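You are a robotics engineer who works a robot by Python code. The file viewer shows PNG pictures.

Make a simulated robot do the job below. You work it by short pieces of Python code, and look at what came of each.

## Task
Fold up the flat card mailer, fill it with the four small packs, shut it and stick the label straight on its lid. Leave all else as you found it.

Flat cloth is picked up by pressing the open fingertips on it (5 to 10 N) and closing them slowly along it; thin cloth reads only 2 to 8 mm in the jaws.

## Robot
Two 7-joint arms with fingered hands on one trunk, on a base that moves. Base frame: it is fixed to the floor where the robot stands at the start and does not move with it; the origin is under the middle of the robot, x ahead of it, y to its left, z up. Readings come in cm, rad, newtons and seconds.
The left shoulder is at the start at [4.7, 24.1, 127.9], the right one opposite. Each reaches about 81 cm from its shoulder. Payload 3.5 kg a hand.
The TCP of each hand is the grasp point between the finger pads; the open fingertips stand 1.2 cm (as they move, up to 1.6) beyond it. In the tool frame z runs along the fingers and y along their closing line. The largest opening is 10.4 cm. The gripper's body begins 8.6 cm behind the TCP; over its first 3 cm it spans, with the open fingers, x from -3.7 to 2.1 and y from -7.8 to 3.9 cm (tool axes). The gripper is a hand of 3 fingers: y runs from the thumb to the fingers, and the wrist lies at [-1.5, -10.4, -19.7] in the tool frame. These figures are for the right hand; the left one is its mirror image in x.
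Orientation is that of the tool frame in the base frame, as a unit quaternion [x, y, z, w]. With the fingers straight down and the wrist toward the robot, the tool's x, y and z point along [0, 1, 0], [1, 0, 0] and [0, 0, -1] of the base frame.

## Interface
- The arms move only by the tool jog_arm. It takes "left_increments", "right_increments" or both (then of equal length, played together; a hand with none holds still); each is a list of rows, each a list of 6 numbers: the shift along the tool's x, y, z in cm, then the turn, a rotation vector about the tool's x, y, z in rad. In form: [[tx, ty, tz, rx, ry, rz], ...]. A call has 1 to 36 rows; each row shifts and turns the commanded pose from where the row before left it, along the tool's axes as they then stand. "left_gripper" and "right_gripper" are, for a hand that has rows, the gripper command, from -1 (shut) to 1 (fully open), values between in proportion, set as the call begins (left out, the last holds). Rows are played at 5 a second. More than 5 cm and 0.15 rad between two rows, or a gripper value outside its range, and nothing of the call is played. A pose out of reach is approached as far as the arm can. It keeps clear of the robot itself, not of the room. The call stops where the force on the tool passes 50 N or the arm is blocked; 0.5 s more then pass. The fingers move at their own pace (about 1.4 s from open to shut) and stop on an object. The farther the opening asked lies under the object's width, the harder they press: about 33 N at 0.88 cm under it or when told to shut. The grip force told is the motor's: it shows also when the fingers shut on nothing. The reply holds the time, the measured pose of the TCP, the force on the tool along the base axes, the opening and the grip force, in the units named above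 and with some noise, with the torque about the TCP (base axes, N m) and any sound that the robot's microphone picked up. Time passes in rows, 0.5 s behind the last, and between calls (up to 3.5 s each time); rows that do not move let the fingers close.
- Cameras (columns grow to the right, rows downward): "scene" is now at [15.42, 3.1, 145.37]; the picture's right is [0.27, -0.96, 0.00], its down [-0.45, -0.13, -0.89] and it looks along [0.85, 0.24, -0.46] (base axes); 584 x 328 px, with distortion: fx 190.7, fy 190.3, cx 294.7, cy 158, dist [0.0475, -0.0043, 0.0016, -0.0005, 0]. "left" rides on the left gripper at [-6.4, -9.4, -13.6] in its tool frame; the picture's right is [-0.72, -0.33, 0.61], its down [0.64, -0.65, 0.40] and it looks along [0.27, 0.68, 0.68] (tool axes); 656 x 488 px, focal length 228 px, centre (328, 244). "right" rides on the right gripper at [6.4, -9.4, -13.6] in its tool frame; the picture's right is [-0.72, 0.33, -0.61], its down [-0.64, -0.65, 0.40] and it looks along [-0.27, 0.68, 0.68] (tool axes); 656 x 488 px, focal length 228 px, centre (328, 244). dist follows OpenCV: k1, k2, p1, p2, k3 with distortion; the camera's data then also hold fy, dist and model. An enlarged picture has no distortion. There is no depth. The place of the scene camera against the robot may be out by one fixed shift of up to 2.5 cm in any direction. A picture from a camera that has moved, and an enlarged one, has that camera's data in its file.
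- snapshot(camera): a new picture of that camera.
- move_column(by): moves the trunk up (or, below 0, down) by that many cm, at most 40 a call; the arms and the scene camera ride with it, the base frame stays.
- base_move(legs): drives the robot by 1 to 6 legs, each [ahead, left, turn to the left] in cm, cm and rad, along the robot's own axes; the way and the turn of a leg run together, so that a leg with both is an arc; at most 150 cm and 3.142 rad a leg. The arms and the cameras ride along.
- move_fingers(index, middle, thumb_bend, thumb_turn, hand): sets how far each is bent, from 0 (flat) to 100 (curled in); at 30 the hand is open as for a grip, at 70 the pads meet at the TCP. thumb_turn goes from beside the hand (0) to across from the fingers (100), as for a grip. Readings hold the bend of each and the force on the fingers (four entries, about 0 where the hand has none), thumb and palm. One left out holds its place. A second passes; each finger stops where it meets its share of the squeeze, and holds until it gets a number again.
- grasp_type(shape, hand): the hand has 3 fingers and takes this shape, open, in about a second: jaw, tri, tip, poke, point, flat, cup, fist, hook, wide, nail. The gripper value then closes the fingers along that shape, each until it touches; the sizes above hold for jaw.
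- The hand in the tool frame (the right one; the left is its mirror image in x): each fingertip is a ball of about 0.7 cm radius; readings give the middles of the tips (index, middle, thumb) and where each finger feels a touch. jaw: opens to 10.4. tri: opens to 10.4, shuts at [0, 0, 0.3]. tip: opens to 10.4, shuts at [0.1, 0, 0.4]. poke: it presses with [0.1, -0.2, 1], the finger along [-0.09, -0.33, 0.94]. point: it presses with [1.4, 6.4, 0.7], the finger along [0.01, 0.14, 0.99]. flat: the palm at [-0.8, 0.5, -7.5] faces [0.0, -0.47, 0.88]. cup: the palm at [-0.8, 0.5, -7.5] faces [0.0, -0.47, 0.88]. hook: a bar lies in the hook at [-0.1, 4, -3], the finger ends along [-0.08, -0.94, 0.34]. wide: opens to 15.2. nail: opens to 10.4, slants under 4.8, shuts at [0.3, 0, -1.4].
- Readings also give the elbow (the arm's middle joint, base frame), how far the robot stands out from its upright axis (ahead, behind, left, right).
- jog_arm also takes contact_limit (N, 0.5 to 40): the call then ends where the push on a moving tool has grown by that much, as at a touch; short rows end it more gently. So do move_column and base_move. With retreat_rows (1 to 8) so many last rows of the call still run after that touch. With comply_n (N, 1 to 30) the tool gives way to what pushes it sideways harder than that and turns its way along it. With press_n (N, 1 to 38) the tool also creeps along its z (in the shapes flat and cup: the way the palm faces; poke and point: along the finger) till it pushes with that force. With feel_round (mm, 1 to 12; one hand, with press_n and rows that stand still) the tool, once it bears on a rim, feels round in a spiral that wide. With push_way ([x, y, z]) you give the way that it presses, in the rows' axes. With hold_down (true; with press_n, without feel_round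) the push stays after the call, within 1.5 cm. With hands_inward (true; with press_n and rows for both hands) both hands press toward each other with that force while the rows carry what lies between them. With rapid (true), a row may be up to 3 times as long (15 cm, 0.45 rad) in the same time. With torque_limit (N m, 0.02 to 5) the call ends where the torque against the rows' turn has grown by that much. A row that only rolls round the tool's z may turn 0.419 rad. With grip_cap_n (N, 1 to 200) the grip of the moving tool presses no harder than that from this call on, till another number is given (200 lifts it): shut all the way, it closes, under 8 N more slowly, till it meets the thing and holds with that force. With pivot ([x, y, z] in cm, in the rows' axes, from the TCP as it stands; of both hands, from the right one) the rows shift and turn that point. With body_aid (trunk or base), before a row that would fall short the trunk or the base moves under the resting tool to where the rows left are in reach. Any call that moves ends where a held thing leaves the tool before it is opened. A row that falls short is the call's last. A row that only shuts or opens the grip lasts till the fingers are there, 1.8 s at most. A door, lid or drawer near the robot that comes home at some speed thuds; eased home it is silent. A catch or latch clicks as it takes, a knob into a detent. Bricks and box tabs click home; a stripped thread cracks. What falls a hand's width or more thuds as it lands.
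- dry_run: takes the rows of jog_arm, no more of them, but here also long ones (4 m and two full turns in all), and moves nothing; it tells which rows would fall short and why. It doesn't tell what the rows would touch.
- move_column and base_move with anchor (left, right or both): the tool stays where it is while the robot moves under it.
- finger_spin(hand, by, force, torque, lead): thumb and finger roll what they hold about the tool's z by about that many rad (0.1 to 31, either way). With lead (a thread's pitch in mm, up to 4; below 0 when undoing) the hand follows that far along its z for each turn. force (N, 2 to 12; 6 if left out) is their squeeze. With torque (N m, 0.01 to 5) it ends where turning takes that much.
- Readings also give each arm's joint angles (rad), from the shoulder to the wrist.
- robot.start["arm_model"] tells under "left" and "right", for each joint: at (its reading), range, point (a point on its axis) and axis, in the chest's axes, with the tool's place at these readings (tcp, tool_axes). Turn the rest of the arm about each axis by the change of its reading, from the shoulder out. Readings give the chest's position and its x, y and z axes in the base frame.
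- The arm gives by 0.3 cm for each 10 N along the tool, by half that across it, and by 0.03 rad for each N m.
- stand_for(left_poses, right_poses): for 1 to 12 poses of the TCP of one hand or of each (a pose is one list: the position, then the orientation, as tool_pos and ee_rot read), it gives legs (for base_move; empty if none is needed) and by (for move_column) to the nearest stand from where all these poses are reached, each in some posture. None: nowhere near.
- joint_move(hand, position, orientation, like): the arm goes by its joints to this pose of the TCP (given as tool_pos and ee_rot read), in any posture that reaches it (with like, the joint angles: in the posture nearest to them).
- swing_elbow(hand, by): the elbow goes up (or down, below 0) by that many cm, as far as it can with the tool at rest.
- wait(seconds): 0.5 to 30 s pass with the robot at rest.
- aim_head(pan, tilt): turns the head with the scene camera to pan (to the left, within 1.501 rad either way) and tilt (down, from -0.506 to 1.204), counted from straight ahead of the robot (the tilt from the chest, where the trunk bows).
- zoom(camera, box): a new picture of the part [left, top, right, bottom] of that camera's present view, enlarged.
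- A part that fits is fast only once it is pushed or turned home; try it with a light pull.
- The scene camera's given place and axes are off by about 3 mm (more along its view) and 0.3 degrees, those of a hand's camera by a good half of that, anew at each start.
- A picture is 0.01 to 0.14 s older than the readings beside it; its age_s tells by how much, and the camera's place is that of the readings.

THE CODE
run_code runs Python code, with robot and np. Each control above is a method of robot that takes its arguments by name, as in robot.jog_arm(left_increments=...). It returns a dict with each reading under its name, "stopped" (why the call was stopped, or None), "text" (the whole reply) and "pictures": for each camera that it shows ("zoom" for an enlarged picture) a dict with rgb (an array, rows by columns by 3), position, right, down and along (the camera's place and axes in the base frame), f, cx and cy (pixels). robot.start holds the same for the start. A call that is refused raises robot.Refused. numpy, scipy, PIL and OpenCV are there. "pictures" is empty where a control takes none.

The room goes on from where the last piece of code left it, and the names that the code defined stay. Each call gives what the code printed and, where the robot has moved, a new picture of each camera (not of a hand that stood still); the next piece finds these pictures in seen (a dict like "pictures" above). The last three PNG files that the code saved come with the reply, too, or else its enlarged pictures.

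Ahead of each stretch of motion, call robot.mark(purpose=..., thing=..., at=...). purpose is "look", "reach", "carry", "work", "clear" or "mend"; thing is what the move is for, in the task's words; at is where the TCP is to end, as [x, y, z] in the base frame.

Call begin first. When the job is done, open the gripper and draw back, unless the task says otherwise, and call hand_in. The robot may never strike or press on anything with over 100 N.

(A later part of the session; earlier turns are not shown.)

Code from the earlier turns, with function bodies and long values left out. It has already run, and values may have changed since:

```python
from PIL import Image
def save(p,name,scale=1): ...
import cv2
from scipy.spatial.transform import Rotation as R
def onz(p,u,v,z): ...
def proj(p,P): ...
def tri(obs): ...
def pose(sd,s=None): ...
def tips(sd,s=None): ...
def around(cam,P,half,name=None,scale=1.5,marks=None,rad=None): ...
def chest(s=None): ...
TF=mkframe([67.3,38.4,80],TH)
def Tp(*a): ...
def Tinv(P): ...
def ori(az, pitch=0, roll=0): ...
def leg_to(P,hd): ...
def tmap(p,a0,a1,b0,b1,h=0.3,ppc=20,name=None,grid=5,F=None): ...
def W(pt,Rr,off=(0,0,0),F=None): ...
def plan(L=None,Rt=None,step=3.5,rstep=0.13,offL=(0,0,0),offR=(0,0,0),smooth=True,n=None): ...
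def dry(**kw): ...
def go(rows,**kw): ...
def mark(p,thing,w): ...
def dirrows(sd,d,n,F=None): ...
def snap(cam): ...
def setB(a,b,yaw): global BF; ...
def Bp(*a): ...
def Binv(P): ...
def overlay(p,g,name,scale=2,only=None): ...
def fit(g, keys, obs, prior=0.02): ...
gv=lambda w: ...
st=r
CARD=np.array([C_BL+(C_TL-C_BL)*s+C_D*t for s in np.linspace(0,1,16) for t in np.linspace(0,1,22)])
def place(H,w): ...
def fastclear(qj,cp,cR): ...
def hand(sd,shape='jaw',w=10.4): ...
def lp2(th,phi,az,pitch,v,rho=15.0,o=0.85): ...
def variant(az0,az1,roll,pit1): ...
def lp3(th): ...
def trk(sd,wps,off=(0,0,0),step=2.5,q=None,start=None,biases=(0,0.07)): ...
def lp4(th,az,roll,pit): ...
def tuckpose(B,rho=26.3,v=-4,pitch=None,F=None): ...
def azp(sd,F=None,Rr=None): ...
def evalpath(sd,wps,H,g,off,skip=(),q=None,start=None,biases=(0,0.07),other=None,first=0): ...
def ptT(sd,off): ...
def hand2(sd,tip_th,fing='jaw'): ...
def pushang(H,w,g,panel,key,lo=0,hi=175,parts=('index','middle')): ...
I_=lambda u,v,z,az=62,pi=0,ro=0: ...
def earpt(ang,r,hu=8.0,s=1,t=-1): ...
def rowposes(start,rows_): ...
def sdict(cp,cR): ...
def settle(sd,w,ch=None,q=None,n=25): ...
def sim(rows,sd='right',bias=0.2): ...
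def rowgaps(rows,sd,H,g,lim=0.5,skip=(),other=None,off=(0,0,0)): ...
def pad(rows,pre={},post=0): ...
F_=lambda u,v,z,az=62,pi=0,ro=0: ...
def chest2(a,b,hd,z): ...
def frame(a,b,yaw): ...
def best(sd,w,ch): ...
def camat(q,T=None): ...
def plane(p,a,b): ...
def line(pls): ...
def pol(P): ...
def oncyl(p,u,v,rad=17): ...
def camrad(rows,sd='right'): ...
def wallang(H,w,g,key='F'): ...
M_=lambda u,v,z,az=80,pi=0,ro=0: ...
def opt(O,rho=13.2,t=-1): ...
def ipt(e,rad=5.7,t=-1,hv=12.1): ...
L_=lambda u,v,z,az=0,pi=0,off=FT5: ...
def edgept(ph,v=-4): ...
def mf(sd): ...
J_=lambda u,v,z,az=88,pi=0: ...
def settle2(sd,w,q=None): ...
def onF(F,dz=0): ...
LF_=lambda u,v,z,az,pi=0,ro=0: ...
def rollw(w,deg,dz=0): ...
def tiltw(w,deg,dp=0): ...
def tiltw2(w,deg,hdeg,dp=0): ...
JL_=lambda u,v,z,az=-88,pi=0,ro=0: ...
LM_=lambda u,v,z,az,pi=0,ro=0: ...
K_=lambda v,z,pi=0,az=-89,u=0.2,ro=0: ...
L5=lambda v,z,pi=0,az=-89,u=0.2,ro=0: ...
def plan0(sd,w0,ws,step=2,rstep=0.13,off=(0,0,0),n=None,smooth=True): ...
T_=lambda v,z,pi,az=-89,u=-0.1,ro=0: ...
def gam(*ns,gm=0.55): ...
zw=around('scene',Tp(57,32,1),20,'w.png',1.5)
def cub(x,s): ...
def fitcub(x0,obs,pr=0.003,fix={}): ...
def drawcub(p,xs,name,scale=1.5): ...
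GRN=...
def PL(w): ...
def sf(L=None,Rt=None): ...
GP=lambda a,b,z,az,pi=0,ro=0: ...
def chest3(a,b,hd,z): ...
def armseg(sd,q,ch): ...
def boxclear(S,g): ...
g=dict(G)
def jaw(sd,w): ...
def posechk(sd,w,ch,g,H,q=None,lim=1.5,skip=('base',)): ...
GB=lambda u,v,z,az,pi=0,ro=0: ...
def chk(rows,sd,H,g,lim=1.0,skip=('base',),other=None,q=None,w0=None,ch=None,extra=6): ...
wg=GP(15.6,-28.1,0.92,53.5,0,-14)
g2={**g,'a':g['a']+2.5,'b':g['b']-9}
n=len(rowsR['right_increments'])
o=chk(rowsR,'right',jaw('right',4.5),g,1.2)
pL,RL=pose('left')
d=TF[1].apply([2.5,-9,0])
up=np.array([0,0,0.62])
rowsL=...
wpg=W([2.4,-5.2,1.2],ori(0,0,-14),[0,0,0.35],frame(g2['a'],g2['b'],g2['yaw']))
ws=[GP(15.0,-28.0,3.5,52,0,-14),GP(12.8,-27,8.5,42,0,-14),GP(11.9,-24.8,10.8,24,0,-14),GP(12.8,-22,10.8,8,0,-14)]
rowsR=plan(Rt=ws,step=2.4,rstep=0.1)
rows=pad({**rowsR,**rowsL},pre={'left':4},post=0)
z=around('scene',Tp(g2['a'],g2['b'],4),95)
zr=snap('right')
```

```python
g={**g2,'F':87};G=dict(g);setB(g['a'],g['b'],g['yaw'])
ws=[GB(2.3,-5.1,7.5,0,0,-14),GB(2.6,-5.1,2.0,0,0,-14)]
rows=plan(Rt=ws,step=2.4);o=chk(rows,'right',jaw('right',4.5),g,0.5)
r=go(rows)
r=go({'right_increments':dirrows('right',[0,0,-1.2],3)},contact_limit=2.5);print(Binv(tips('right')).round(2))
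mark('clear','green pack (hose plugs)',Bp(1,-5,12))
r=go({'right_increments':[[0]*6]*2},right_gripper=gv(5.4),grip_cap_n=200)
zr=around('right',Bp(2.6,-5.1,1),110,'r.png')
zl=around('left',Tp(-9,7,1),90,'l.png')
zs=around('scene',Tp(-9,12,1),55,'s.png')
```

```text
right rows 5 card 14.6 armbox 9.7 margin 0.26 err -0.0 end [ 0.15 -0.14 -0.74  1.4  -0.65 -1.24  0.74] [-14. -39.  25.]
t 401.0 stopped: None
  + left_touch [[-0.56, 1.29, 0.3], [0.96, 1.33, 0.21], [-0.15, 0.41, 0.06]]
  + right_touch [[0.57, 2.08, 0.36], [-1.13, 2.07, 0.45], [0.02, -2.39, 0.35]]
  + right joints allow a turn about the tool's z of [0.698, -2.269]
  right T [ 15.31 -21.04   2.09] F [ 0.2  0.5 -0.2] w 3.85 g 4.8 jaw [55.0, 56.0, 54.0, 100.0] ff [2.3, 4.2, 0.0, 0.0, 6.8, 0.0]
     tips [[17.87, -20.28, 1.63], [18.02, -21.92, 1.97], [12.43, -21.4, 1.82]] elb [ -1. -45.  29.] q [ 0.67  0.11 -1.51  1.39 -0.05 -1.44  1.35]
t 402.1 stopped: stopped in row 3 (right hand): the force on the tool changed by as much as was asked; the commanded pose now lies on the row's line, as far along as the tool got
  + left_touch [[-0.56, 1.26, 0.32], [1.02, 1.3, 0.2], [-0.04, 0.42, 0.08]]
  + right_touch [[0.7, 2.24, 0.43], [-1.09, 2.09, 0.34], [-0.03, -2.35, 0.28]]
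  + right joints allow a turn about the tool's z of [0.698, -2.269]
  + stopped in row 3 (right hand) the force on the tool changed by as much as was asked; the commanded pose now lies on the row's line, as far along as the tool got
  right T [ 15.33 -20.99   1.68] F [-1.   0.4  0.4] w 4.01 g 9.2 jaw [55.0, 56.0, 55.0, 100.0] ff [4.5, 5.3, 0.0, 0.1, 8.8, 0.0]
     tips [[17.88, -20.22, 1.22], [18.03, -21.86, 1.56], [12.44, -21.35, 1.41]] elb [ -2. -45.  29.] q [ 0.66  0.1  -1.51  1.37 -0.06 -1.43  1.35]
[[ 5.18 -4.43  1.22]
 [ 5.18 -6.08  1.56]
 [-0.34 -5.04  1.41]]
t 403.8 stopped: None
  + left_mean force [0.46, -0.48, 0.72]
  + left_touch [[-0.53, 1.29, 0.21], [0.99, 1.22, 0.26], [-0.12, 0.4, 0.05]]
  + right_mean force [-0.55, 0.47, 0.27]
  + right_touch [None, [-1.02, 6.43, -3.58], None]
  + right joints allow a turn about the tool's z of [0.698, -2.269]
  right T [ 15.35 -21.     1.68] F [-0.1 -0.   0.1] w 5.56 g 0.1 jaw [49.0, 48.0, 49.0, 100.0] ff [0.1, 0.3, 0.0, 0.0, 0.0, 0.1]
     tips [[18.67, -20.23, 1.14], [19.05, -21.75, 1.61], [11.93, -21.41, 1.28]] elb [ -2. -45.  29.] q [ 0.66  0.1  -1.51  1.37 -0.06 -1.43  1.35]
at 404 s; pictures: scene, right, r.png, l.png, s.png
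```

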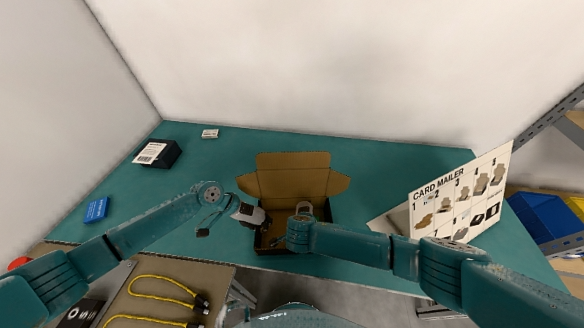

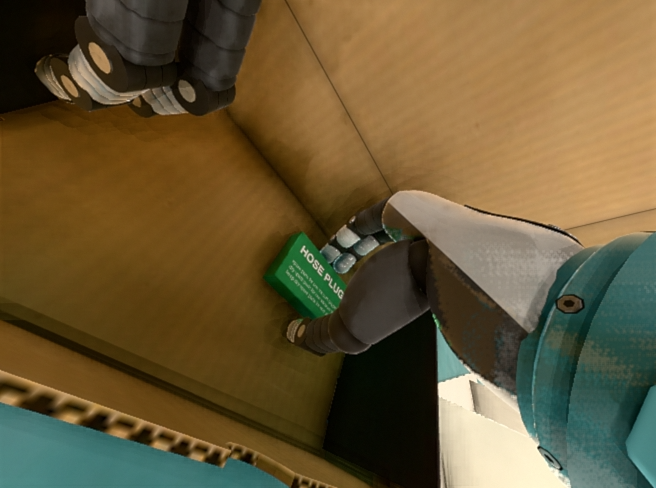

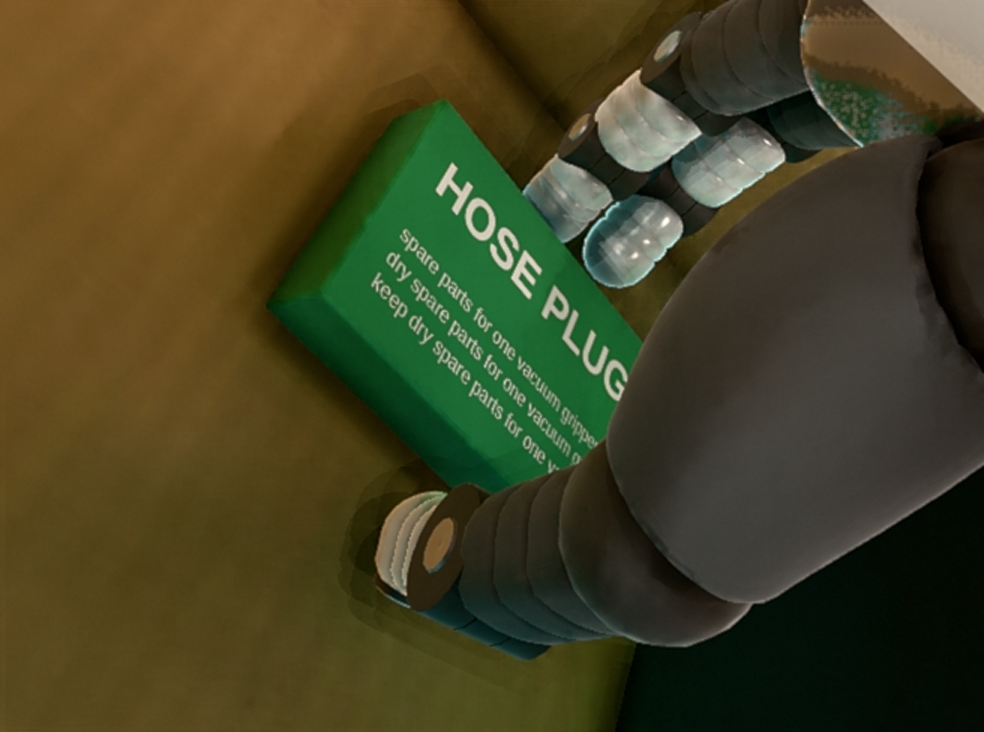

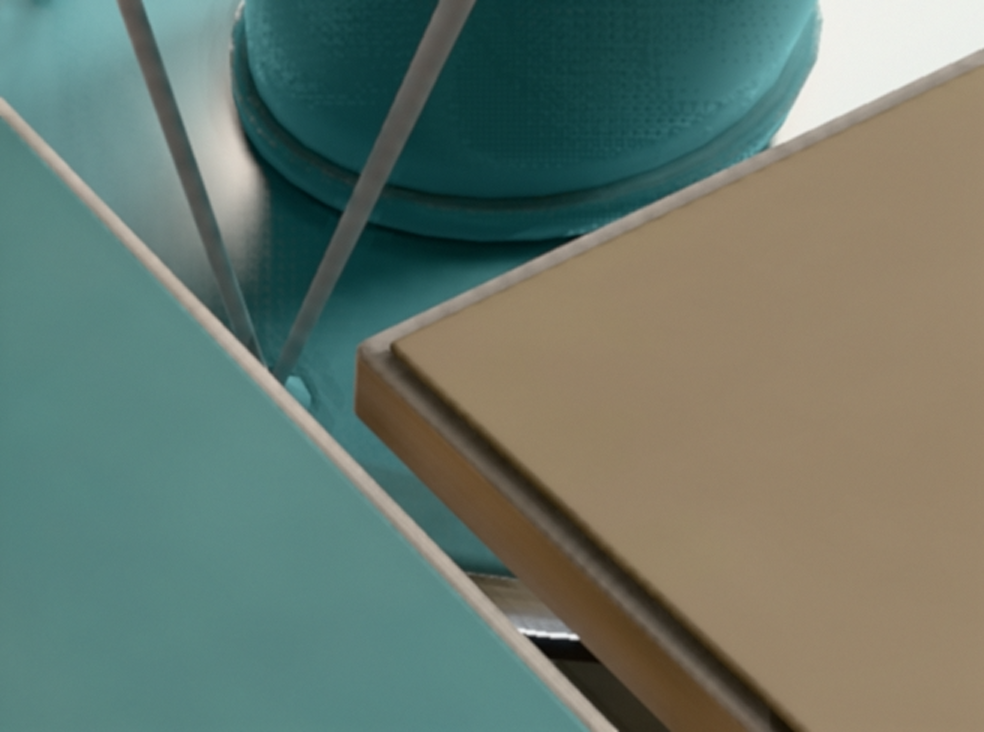

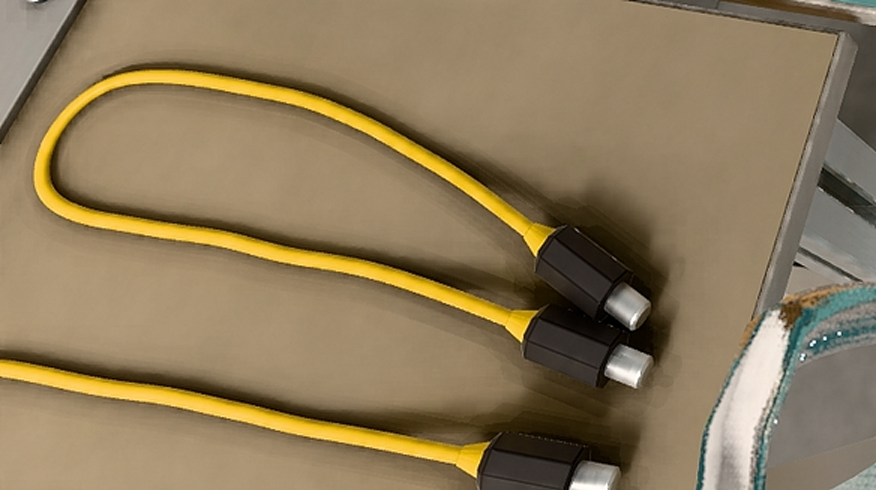

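```python
def pz(p,s,u,v,z): return Tinv(onz(p,(u+.5)/s-.5,(v+.5)/s-.5,80+z)).round(2)
zs2=around('scene',Tp(-9,7,1),22,'s.png')
for nm,(u,v) in dict(p1rear=(553,250),p1front=(612,295),p1tip=(642,314),p2rear=(532,331),p2front=(608,362),p2tip=(648,372),cone1=(527,231),cone2=(505,317),p3rear=(487,464)).items(): print(nm,pz(zs,1.5,u,v,0.9))
print('wall foot',pz(zw,1.5,484,43,0),pz(zw,1.5,80,3,0),pz(zw,1.5,860,75,0))
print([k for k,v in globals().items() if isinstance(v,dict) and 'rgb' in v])
p0=robot.start['pictures']['scene'];im=tmap(p0,-20,2,-2,32,0.9,25,'o.png',5)
```

```text
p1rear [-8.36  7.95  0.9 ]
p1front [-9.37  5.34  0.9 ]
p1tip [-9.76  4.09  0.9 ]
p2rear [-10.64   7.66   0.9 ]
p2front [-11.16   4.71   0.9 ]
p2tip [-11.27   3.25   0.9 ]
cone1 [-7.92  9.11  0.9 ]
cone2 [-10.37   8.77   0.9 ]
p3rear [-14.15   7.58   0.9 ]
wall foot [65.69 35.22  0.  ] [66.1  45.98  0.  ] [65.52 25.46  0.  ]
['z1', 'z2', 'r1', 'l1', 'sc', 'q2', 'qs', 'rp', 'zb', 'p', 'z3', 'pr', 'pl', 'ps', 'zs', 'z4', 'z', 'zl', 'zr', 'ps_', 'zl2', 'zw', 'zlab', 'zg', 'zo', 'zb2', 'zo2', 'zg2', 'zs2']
at 404 s; pictures: s.png, o.png
```

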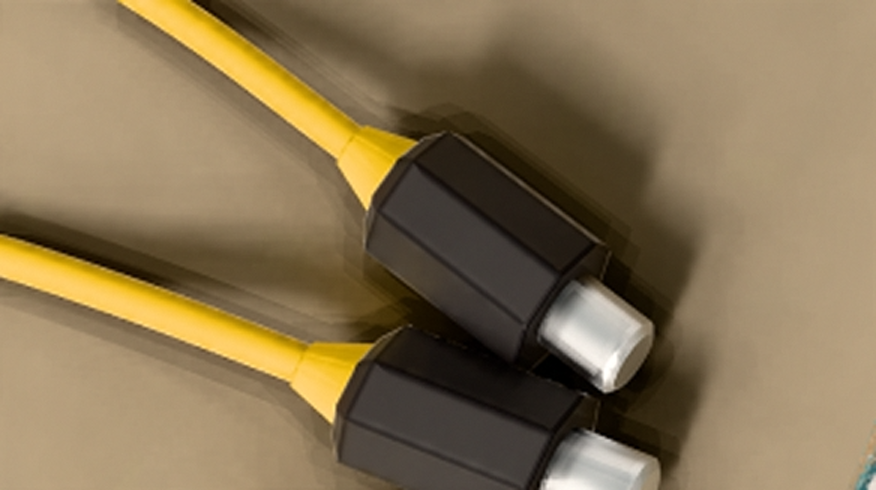

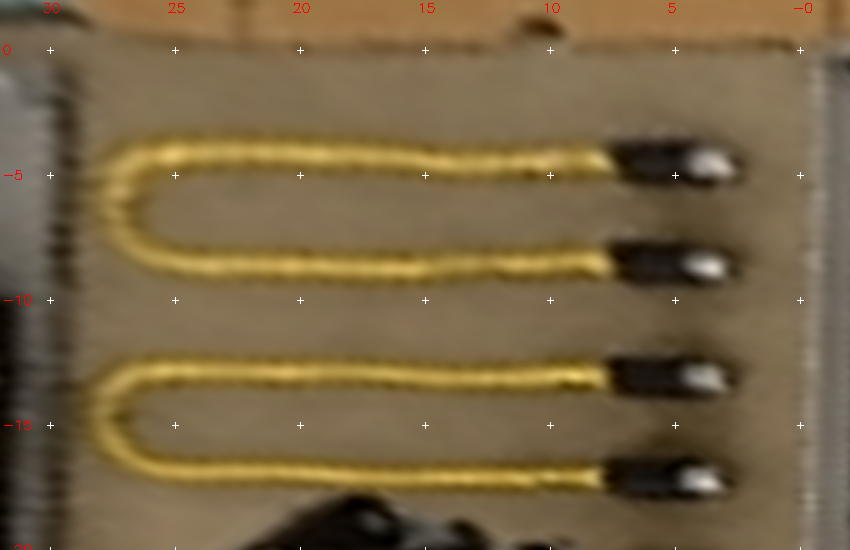

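```python
wsR=[GB(2.0,-5.0,6,0,0,-13),GB(1.0,-5.5,10.8,3,0,-12),GP(7,-32,11.5,20,0,-8),GP(-4,-46,9,35,0,0),GP(-13,-58,3,42,0,0)]
rowsR=plan(Rt=wsR,step=4.0);chk(rowsR,'right',jaw('right',5.5),g,0.5);camrad(rowsR);dry(**rowsR)
Hc=[np.linalg.norm(np.vstack(list(place(jaw('right',5.5),w).values()))[:,None,:3]-CARD[None],axis=2).min() for w in rowposes(pose('right'),rowsR['right_increments'])];print('hand-card',min(Hc))
pL,RL=pose('left');print(Tinv(pL))
wsL=[(pL+[0,0,4],RL),GP(10,-2.5,10.3,-80),GP(2,4,11,-55,3),GP(-6.5,9.8,8,-27,6),GP(-7.4,10.3,4.0,-23,6)]
rowsL=plan(L=wsL,step=3.2);chk(rowsL,'left',jaw('left',3.0),g,0.3);camrad(rowsL,'left');dry(**rowsL)
chk(plan0('left',wsL[-1],[GP(-7.4,10.3,0.85,-23,6),GP(-5.3,10.3,1,2,6)]),'left',jaw('left',1.6),g,0,w0=wsL[-1],q=np.array([0.1,0.5,-0.5,1.9,0.5,-1.2,-0.5]))
```

```text
right rows 15 card 15.0 armbox 12.7 margin 0.00 err -10.5 end [-1.15  1.07  0.14  2.   -0.01  0.09  0.47] [-30. -73.  46.]
cam radius min 19.1, z min 17.7
DRY: every row is in reach
right fingertips at the last pose, as now bent (base frame): [[38.3, -9.9, 82.9], [39.1, -11.4, 82.9], [32.1, -13.0, 83.1]]
hand-card 7.722703670365716
[11.24 -4.01  2.9 ]
left rows 12 card 99.0 armbox 6.3 margin 0.12 err -0.0 end [-0.94  0.91 -0.07  2.08  0.2  -0.2   0.34] [-38.  25.  41.]
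cam radius min 30.4, z min 17.6
DRY: every row is in reach
left fingertips at the last pose, as now bent (base frame): [[64.5, 49.1, 84.2], [65.6, 50.2, 84.3], [63.5, 50.6, 84.2]]
left rows 5 card 99.0 armbox 24.8 margin 0.29 err -0.0 end [-0.82  0.38  0.04  2.03  0.1  -0.42  0.28] [-42.  13.  34.]
at 404 s; pictures: scene
```

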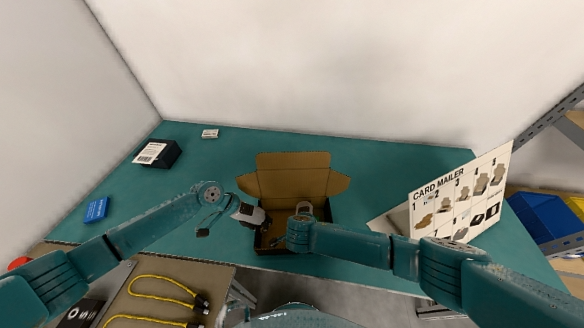

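```python
for end in ([GP(-4,-45,8,30,3,0),GP(-11,-53,0,35,8,0),GP(-13,-56,-9,35,12,0)],[GP(-4,-45,7,28,3,0),GP(-9,-51,1,30,8,0),GP(-10,-53,-5,30,10,0)],[GP(-3,-44,7,30,0,0),GP(-8,-50,2,35,0,0)]):
    wsR=[GB(2.0,-5.0,6,0,0,-13),GB(1.0,-5.5,10.8,3,0,-12),GP(7,-33,11.3,20,0,-8)]+end
    rowsR=plan(Rt=wsR,step=4.0);chk(rowsR,'right',jaw('right',5.5),g,-50);camrad(rowsR)
    Hs=[np.vstack(list(place(jaw('right',5.5),w).values())) for w in rowposes(pose('right'),rowsR['right_increments'])]
    print('hand-card',min(np.linalg.norm(S[:,None,:3]-CARD[None],axis=2).min() for S in Hs),'table',min(np.maximum(-1.5-S[:,0]-S[:,3],S[:,2]-S[:,3]).min() for S in Hs))
```

```text
right rows 16 card 15.0 armbox 12.9 margin 0.08 err -0.0 end [-0.7   0.74 -0.39  1.28  0.1   0.53  0.23] [-32. -66.  35.]
cam radius min 19.3, z min 3.3
hand-card 7.938466447810935 table 3.834860283452757
right rows 15 card 15.0 armbox 12.7 margin 0.12 err -0.0 end [-0.84  0.72 -0.22  1.63  0.1   0.22  0.25] [-34. -66.  37.]
cam radius min 19.3, z min 7.8
hand-card 7.615462232860236 table 2.895207418898096
right rows 12 card 15.0 armbox 13.0 margin 0.13 err -0.0 end [-0.92  0.95 -0.21  2.09  0.03 -0.28  0.44] [-31. -70.  41.]
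cam radius min 19.5, z min 16.7
hand-card 7.366134757922521 table 2.211419818549797
at 404 s; pictures: none, as the robot has not moved
```

```python
wsR=[GB(2.0,-5.0,6,0,0,-13),GB(1.0,-5.5,10.8,3,0,-12),GP(7,-33,11.3,20,0,-8),GP(-4.5,-45,7.5,28,3,0),GP(-9.5,-51,1,30,8,0),GP(-10.5,-53,-5,30,10,0)]
rowsR=plan(Rt=wsR,step=4.0)
rowsL=plan(L=wsL,step=3.0)
rows=pad({**rowsR,**rowsL},pre={'left':2})
mark('mend','plug of the yellow lead',wsL[-1])
r=go(rows,left_gripper=gv(2.9),grip_cap_n=200)
zl=around('left',Tp(-8.5,9,0.8),70,'l.png',marks=Tp(-7.4,10.3,0.7))
z=around('scene',Tp(g['a'],g['b'],4),80,'s.png',1.6)
```

```text
t 407.9 stopped: None
  + left joints allow a turn about the tool's z of [0.524, -1.047]
  + right joints allow a turn about the tool's z of [4.014, -1.571]
  right T [-10.88 -52.78  -4.73] F [0.4 0.8 0. ] w 5.42 g 0.0 jaw [49.0, 49.0, 49.0, 100.0] ff [0.1, 0.1, 0.0, 0.1, 0.0, 0.1]
     tips [[-8.19, -50.62, -4.58], [-7.35, -51.95, -4.62], [-13.79, -54.41, -5.7]] elb [-17. -71.  39.] q [ 0.1   1.13 -1.76  1.64 -1.5  -0.85  2.44]
  left T [-7.55 10.23  4.25] F [ 0.2 -0.2  0. ] w 3.02 g 0.2 jaw [59.0, 59.0, 58.0, 100.0] ff [0.0, 0.1, 0.1, 0.0, 0.0, 0.0]
     tips [[-5.71, 8.73, 4.09], [-5.17, 10.36, 4.07], [-9.65, 11.11, 3.75]] elb [-38.  25.  41.] q [-0.94  0.89 -0.06  2.07  0.28 -0.2   0.24]
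at 408 s; pictures: scene, right, left, l.png, s.png
```

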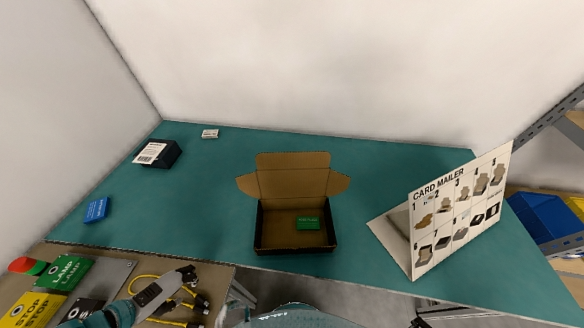

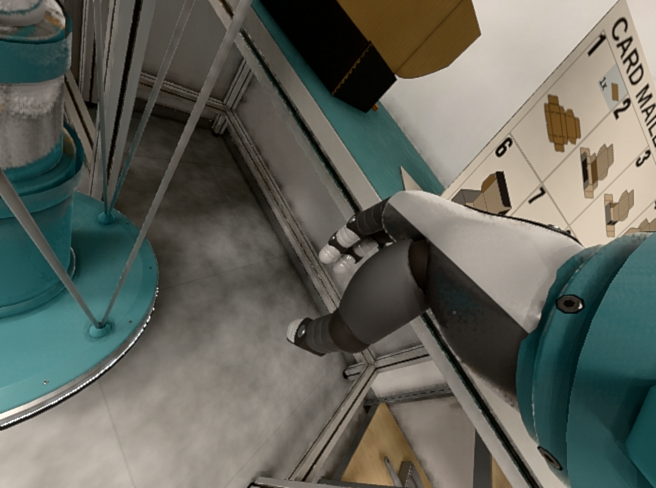

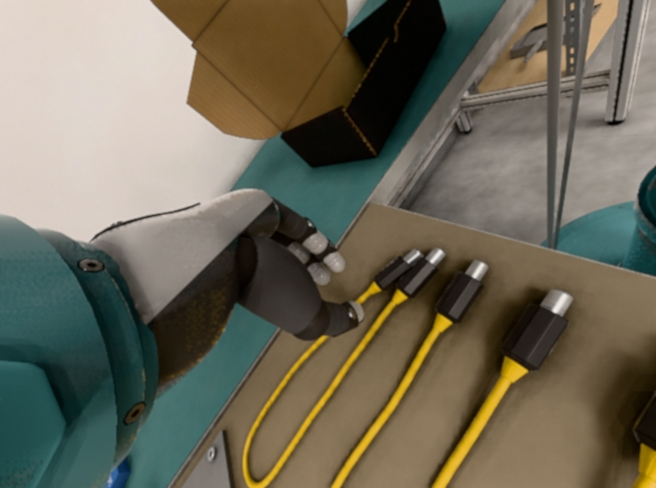

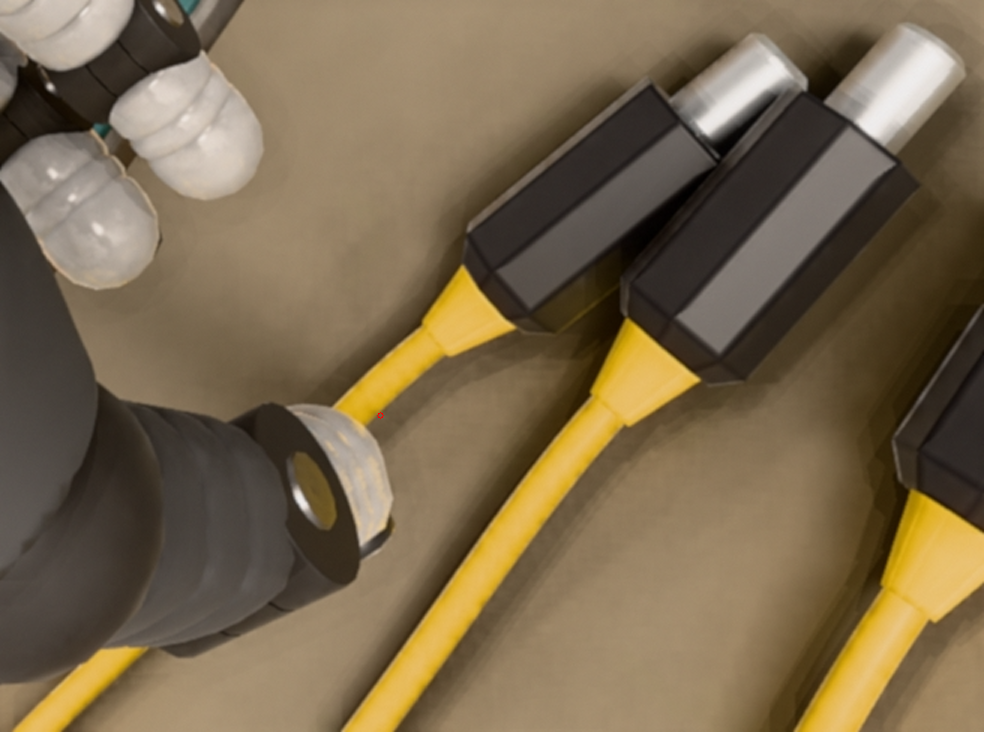

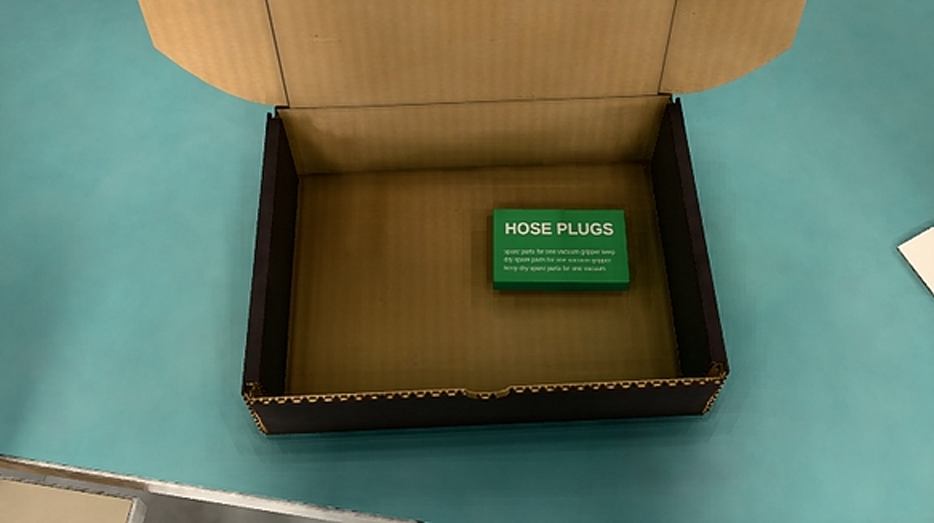

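```python
def ob(p,s,u,v): return (p,(u+.5)/s-.5,(v+.5)/s-.5)
P,e=tri([ob(zl,1.5,436,341),ob(zs2,1.5,350,145)]);print(Tinv(P),e)
P,e=tri([ob(zl,1.5,610,408),ob(zs2,1.5,300,364)]);print(Tinv(P),e)
for nm,(u,v) in dict(cone1=(436,341),cab1=(350,412),cone2=(610,408),cab2=(490,565),tip1=(782,58)).items(): print(nm,pz(zl,1.5,u,v,0.8))
obs=[(z,1.6,'base',0,709,416),(z,1.6,'base',3,265,435),(z,1.6,'F',2,251,399),(z,1.6,'F',1,722,378),(z,1.6,'B',2,274,108),(z,1.6,'B',1,671,95)]
g=fit(g,['a','b','yaw','F','B'],obs)
```

```text
[-7.88  9.06  1.1 ] [0.11, 0.11]
[-10.35   8.57   1.22] [0.11, 0.11]
cone1 [-7.56  9.15  0.8 ]
cab1 [-7.06 10.49  0.8 ]
cone2 [-10.     8.66   0.8 ]
cab2 [-9.81 10.82  0.8 ]
tip1 [-9.43  4.25  0.8 ]
{'a': 12.9, 'b': -16.93, 'yaw': 8.84, 'F': 87.8, 'B': 85.73} err [0.22 0.09 0.02 0.04 0.16 0.07]
at 408 s; pictures: none, as the robot has not moved
```

```python
G=dict(g);setB(g['a'],g['b'],g['yaw'])
w1=GP(-7.3,10.3,1.15,-23,3)
r=go(plan(L=[GP(-7.3,10.3,2.6,-23,4),w1],step=0.8),left_gripper=gv(1.7),contact_limit=3)
r=go({'left_increments':[[0]*6]*3},left_gripper=-1,grip_cap_n=7)
zl=around('left',Tp(-8.5,9,0.8),80,'l.png')
```

```text
t 409.5 stopped: None
  + left joints allow a turn about the tool's z of [0.349, -1.047]
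  left T [-7.36 10.35  1.56] F [-0.3 -0.4 -0.5] w 1.87 g 0.2 jaw [64.0, 64.0, 63.0, 100.0] ff [0.0, 0.0, 0.1, 0.0, 0.0, 0.0]
     tips [[-6.19, 9.24, 1.18], [-5.5, 10.8, 1.22], [-8.79, 11.01, 1.16]] elb [-37.  24.  39.] q [-0.82  0.87 -0.16  1.99  0.28 -0.25  0.23]
t 411.4 stopped: None
  + left_mean force [0.09, -0.35, 0.55]
  + right_mean force [0.08, -0.02, 0.02]
  + left joints allow a turn about the tool's z of [0.349, -1.047]
  left T [-7.31 10.37  1.55] F [0.  0.  1.4] w 0.0 g 5.4 jaw [70.0, 72.0, 70.0, 100.0] ff [0.0, 0.1, 0.1, 0.0, 0.0, 0.0]
     tips [[-7.43, 9.69, 1.09], [-6.93, 11.35, 1.17], [-7.54, 10.46, 1.26]] elb [-37.  25.  39.] q [-0.83  0.87 -0.15  2.    0.28 -0.25  0.23]
at 411 s; pictures: scene, left, l.png
```

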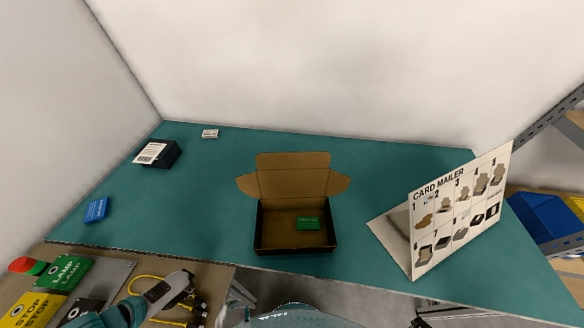

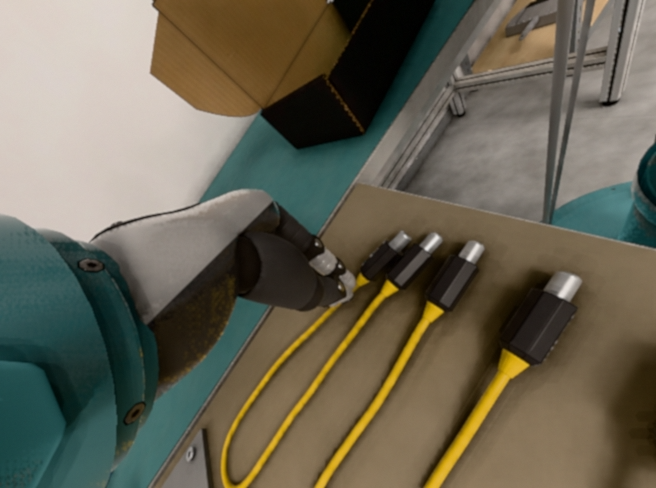

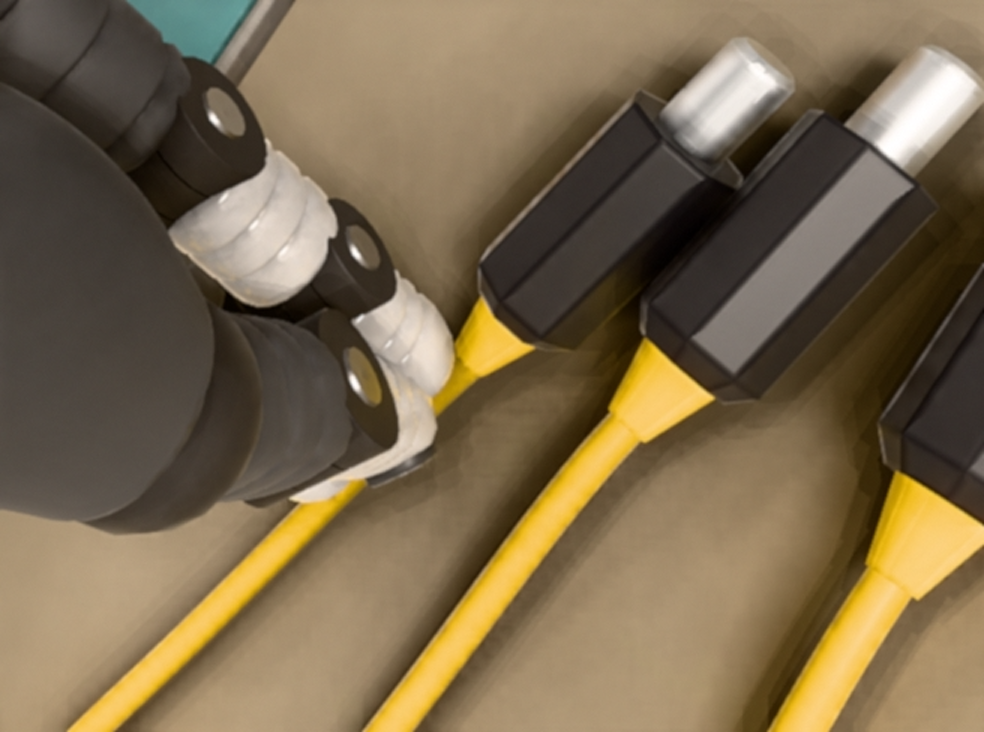

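```python
r=go({'left_increments':dirrows('left',[0,0,-0.6],3)},contact_limit=1.2)
p=Tinv(pose('left')[0]+pose('left')[1].apply([0,0,0.35]));print(p)
w2=GP(-5.45,10.3,p[2],2,3)
mark('mend','plug of the yellow lead',w2)
r=go(plan(L=[w2],n=7))
zl=around('left',Tp(-7.5,8,0.8),90,'l.png')
```

```text
t 412.4 stopped: stopped in row 2 (left hand): the force on the tool changed by as much as was asked; the commanded pose now lies on the row's line, as far along as the tool got
  + left joints allow a turn about the tool's z of [0.349, -0.873]
  + stopped in row 2 (left hand) the force on the tool changed by as much as was asked; the commanded pose now lies on the row's line, as far along as the tool got
  left T [-7.33 10.33  1.51] F [-0.5 -0.3  1.7] w 0.0 g 7.0 jaw [71.0, 72.0, 70.0, 100.0] ff [0.0, 0.1, 0.0, 0.1, 0.1, 0.0]
     tips [[-7.44, 9.76, 1.14], [-7.1, 11.38, 1.24], [-7.39, 10.53, 1.13]] elb [-37.  24.  39.] q [-0.82  0.87 -0.16  2.    0.28 -0.25  0.23]
[-7.31 10.33  1.16]
t 414.1 stopped: None
  + left joints allow a turn about the tool's z of [0.873, -0.524]
  left T [-5.43 10.39  1.51] F [-0.4  0.5  0.1] w 0.0 g 7.3 jaw [71.0, 72.0, 70.0, 100.0] ff [0.0, 0.0, 0.0, 0.0, 0.1, 0.0]
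     tips [[-5.29, 9.82, 1.15], [-5.63, 11.47, 1.08], [-5.66, 10.45, 1.23]] elb [-41.  14.  34.] q [-0.81  0.43  0.02  2.06  0.11 -0.51  0.32]
at 414 s; pictures: scene, left, l.png
```

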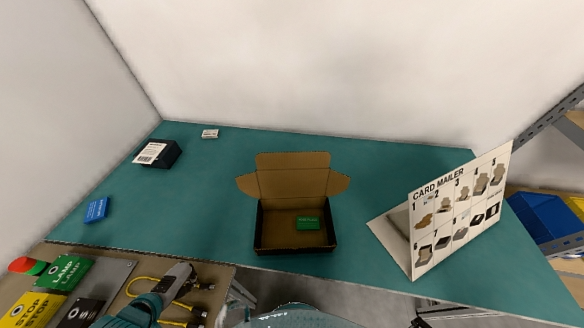

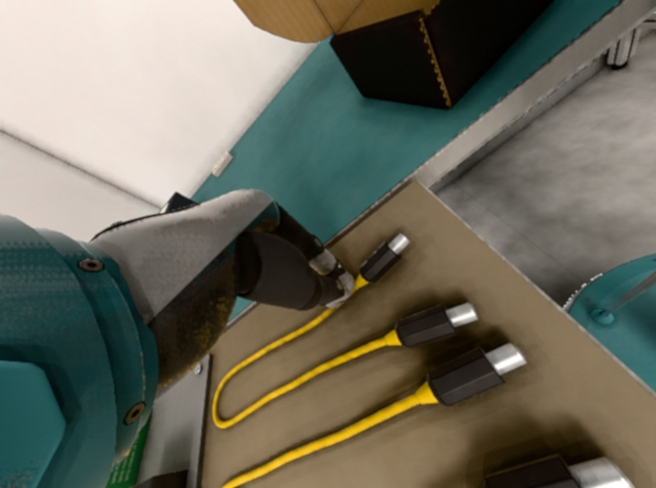

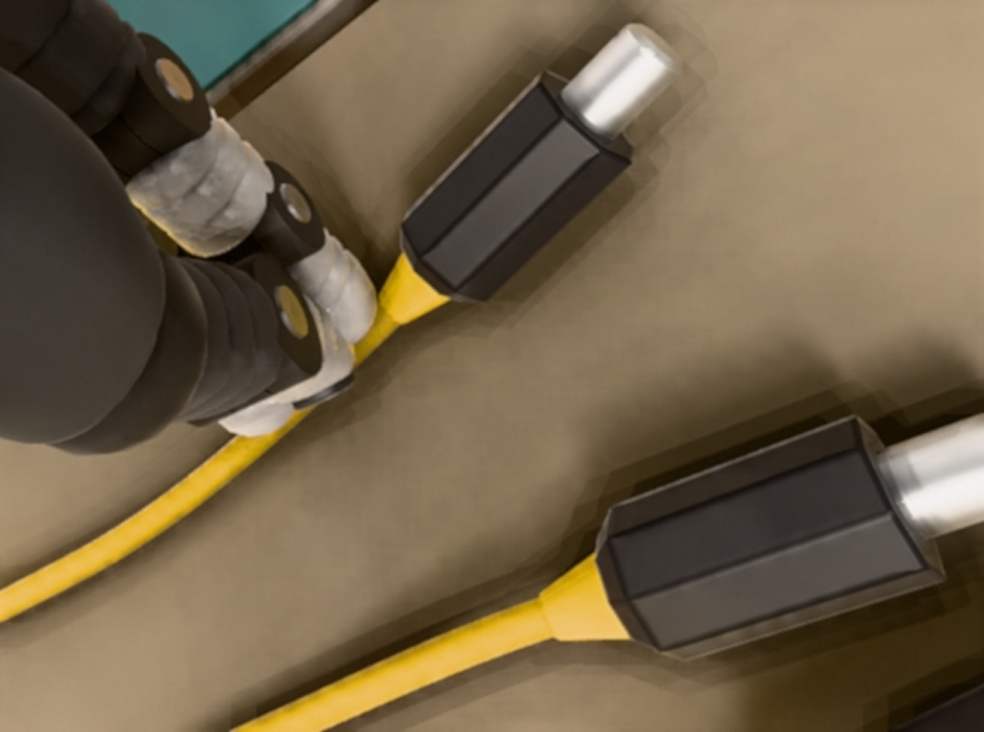

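```python
pr=snap('right');C=Tinv([*st['robot x, y, heading'][:2],0])
def drawpts(p,Ps,name,scale=2,closed=False):
    im=cv2.resize(np.asarray(p['rgb']).astype('uint8'),None,fx=scale,fy=scale,interpolation=cv2.INTER_CUBIC)
    for P in Ps:
        P=np.array([Tp(x) for x in P]);ok=(P-p['position'])@p['along']>2
        if ok.sum()>1: cv2.polylines(im,[np.round(((proj(p,P[ok])+.5)*scale-.5)*8).astype('int32')],closed,(255,0,255),1,cv2.LINE_AA,3)
    Image.fromarray(im).save(name)
th=np.linspace(0,2*np.pi,60)
circ=lambda r,z,c=C:np.c_[c[0]+r*np.cos(th),c[1]+r*np.sin(th),np.full(60,z)]
drawpts(pr,[circ(24,-55),np.linspace([0,0.5,0],[0,0.5,-80],30),np.linspace([0,0.5,0],[-40,0.5,0],30)],'r.png')
z=around('scene',Tp(-2,2,-25),50,'s.png')
```

```text
at 414 s; pictures: r.png, s.png
```

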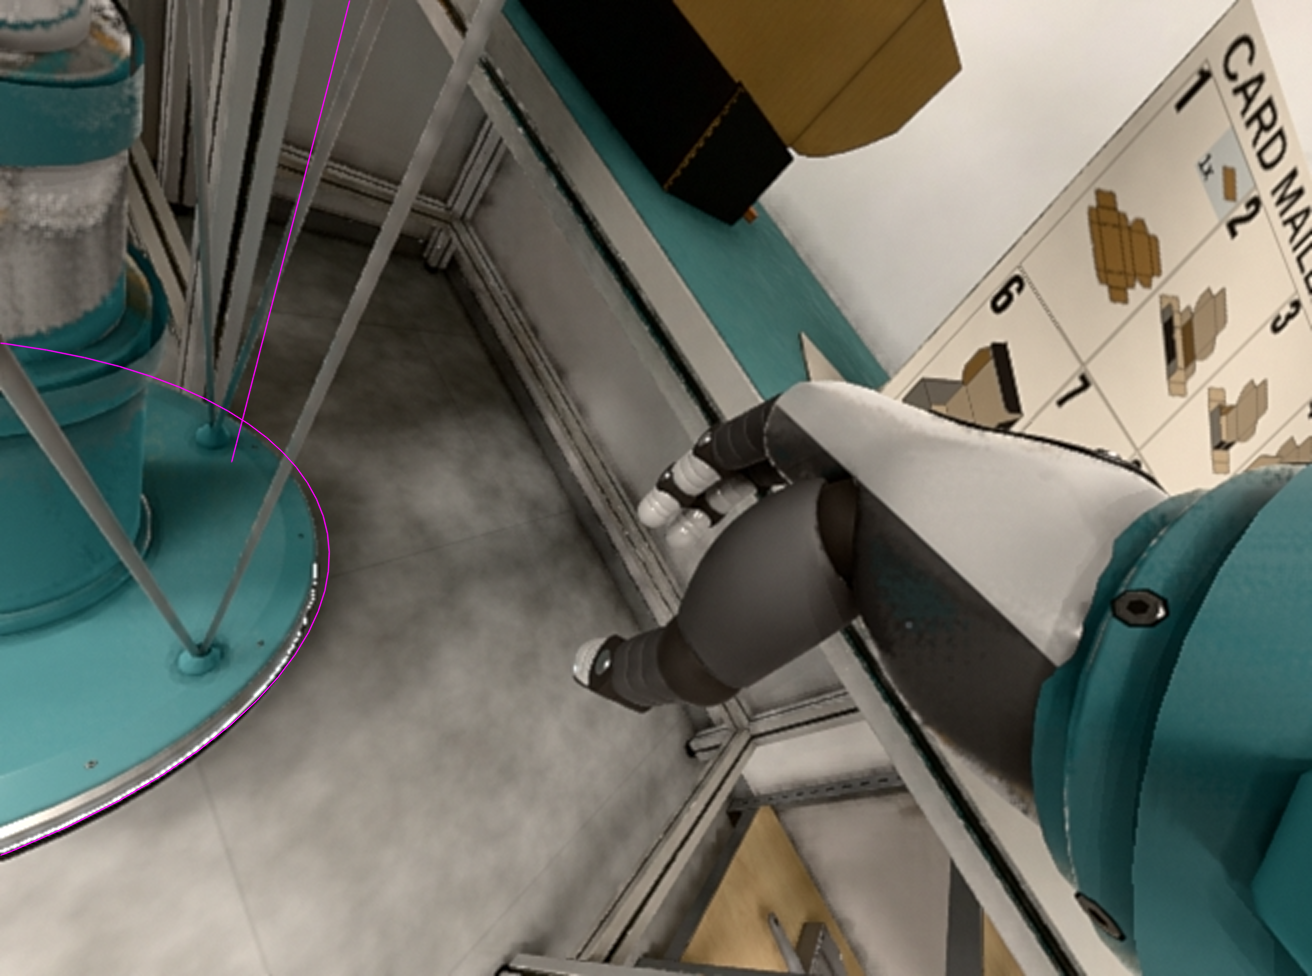

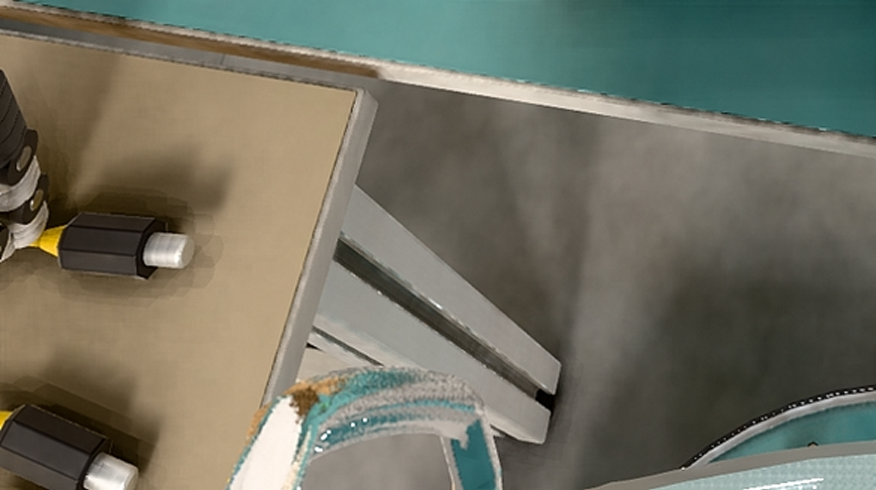

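```python
print('leg foot',pz(z,1.5,559,365,-78),pz(z,1.5,546,441,-78),'disc',pz(z,1.5,690,466,-55),pz(z,1.5,870,388,-55),C)
S2=(-19,-19,-15)
for zc in (110,107,104):
    ch=chest3(*S2,zc)
    for w in (GP(44,29,16,12,5),GP(57.7,31.9,0.95,12,5.5)):
        print(zc,posechk('left',w,ch,g,jaw('left',6.5),q=np.array([0.6,0.5,-0.5,1.2,0.3,-1,0])))
for zc in (120,124,128):
    ch=chest3(*S2,zc);print(zc)
    for nm,w in (('pw',GB(2.3,5,1.3,0,5.5)),('pw hover',GB(1,5,11,0,5.5)),('pb',GB(-3.3,4.4,1.3,-90)),('pb hover',GB(-3.3,4.4,11,-90)),('blue',GP(12.9,54.7,1,32,0))):
        print('   ',nm,posechk('left',w,ch,g,jaw('left',6),q=np.array([0.3,0.7,-0.5,1.8,0.5,-1,-0.3]),lim=0.3))
```

```text
leg foot [ -1.18   4.47 -78.  ] [ -5.37   4.35 -78.  ] disc [ -6.73  -7.83 -55.  ] [ -2.07 -17.5  -55.  ] [-24.49 -21.68 -80.  ]
110 ('d44 card99 m0.41 e0.0 box13.3', array([10., 26., 17.]), [])
110 ('d57 card99 m0.59 e0.0 box6.4', array([20., 18., 19.]), [])
107 ('d43 card99 m0.32 e0.0 box11.5', array([12., 26., 16.]), [])
107 ('d56 card99 m0.77 e0.0 box6.3', array([20., 20., 15.]), [])
104 ('d43 card99 m0.24 e0.0 box9.7', array([14., 26., 14.]), [])
104 ('d54 card99 m0.83 e0.0 box6.2', array([20., 21., 13.]), [])
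120
    pw ('d26 card99 m0.08 e0.0 box7.8', array([-21.,   3.,  13.]), [])
    pw hover ('d19 card99 m0.00 e5.1 box10.8', array([-17.,  -0.,  12.]), [])
    pb ('d24 card99 m0.03 e0.0 box6.0', array([ 4., 25., 23.]), [])
    pb hover ('d18 card99 m0.00 e8.0 box2.9', array([ 7., 26., 26.]), [])
    blue ('d52 card99 m0.86 e0.0 box23.7', array([-9., 25., 20.]), [])
124
    pw ('d29 card99 m0.23 e0.0 box8.2', array([-21.,   3.,  17.]), [])
    pw hover ('d22 card99 m0.00 e1.9 box13.8', array([-19.,   2.,  16.]), [])
    pb ('d28 card99 m0.18 e0.0 box6.1', array([ 3., 25., 25.]), [])
    pb hover ('d21 card99 m0.00 e3.4 box5.6', array([ 6., 25., 28.]), [])
    blue ('d54 card99 m0.84 e0.0 box26.4', array([-9., 26., 24.]), [])
128
    pw ('d33 card99 m0.29 e0.0 box8.2', array([-22.,   2.,  21.]), [])
    pw hover ('d25 card99 m0.06 e0.0 box16.0', array([-21.,   3.,  20.]), [])
    pb ('d32 card99 m0.33 e0.0 box6.1', array([ 2., 24., 28.]), [])
    pb hover ('d25 card99 m0.04 e0.0 box7.5', array([ 4., 25., 31.]), [])
    blue ('d56 card99 m0.77 e0.0 box28.8', array([-8., 26., 28.]), [])
at 414 s; pictures: none, as the robot has not moved
```

```python
x,y,h=st['robot x, y, heading'];P2=Tp(-19,-19,0);h2=np.radians(-15)-0.342
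I1=GP(44,29.5,15,12,5)
Q=R.from_rotvec([0,0,h-h2]);pre=(np.array([x,y,0])+Q.apply(I1[0]-[P2[0],P2[1],0]),Q*I1[1]);print(Tinv(pre[0]))
rows=plan(L=[GP(-5.3,10.6,4.5,3,3),GP(3,23,12,15,4),pre],step=4.0);o=chk(rows,'left',jaw('left',6.5),g,0.5)
leg=leg_to(P2,h2);print(leg)
if o[2]>0.05:
    mark('reach','white pack (filters)',GP(57.7,31.9,0.95,12,5.5))
    r=go(rows,left_gripper=gv(6.5),grip_cap_n=200)
    PL1=snap('left');save(PL1,'l.png',1.5)
    z=around('scene',Tp(-9,12,1),55,'s.png')
```

```text
[19.65 44.42 15.35]
left rows 12 card 99.0 armbox 27.0 margin 0.23 err -0.0 end [ 0.29  0.9   0.02  1.13  0.74 -0.83  0.17] [-16.  26.  37.]
[5.219802619062895, 3.2210689615001544, -0.3257993877991494]
t 417.5 stopped: None
  + left joints allow a turn about the tool's z of [0.698, -1.571]
  left T [19.56 44.29 15.55] F [-0.8  0.2  0.2] w 6.47 g 0.0 jaw [45.0, 45.0, 46.0, 100.0] ff [0.1, 0.0, 0.1, 0.1, 0.0, 0.1]
     tips [[23.19, 45.67, 15.48], [22.44, 47.27, 15.45], [16.08, 42.29, 14.89]] elb [-16.  27.  37.] q [ 0.29  0.93 -0.03  1.15  0.77 -0.8   0.21]
at 418 s; pictures: scene, left, l.png, s.png
```

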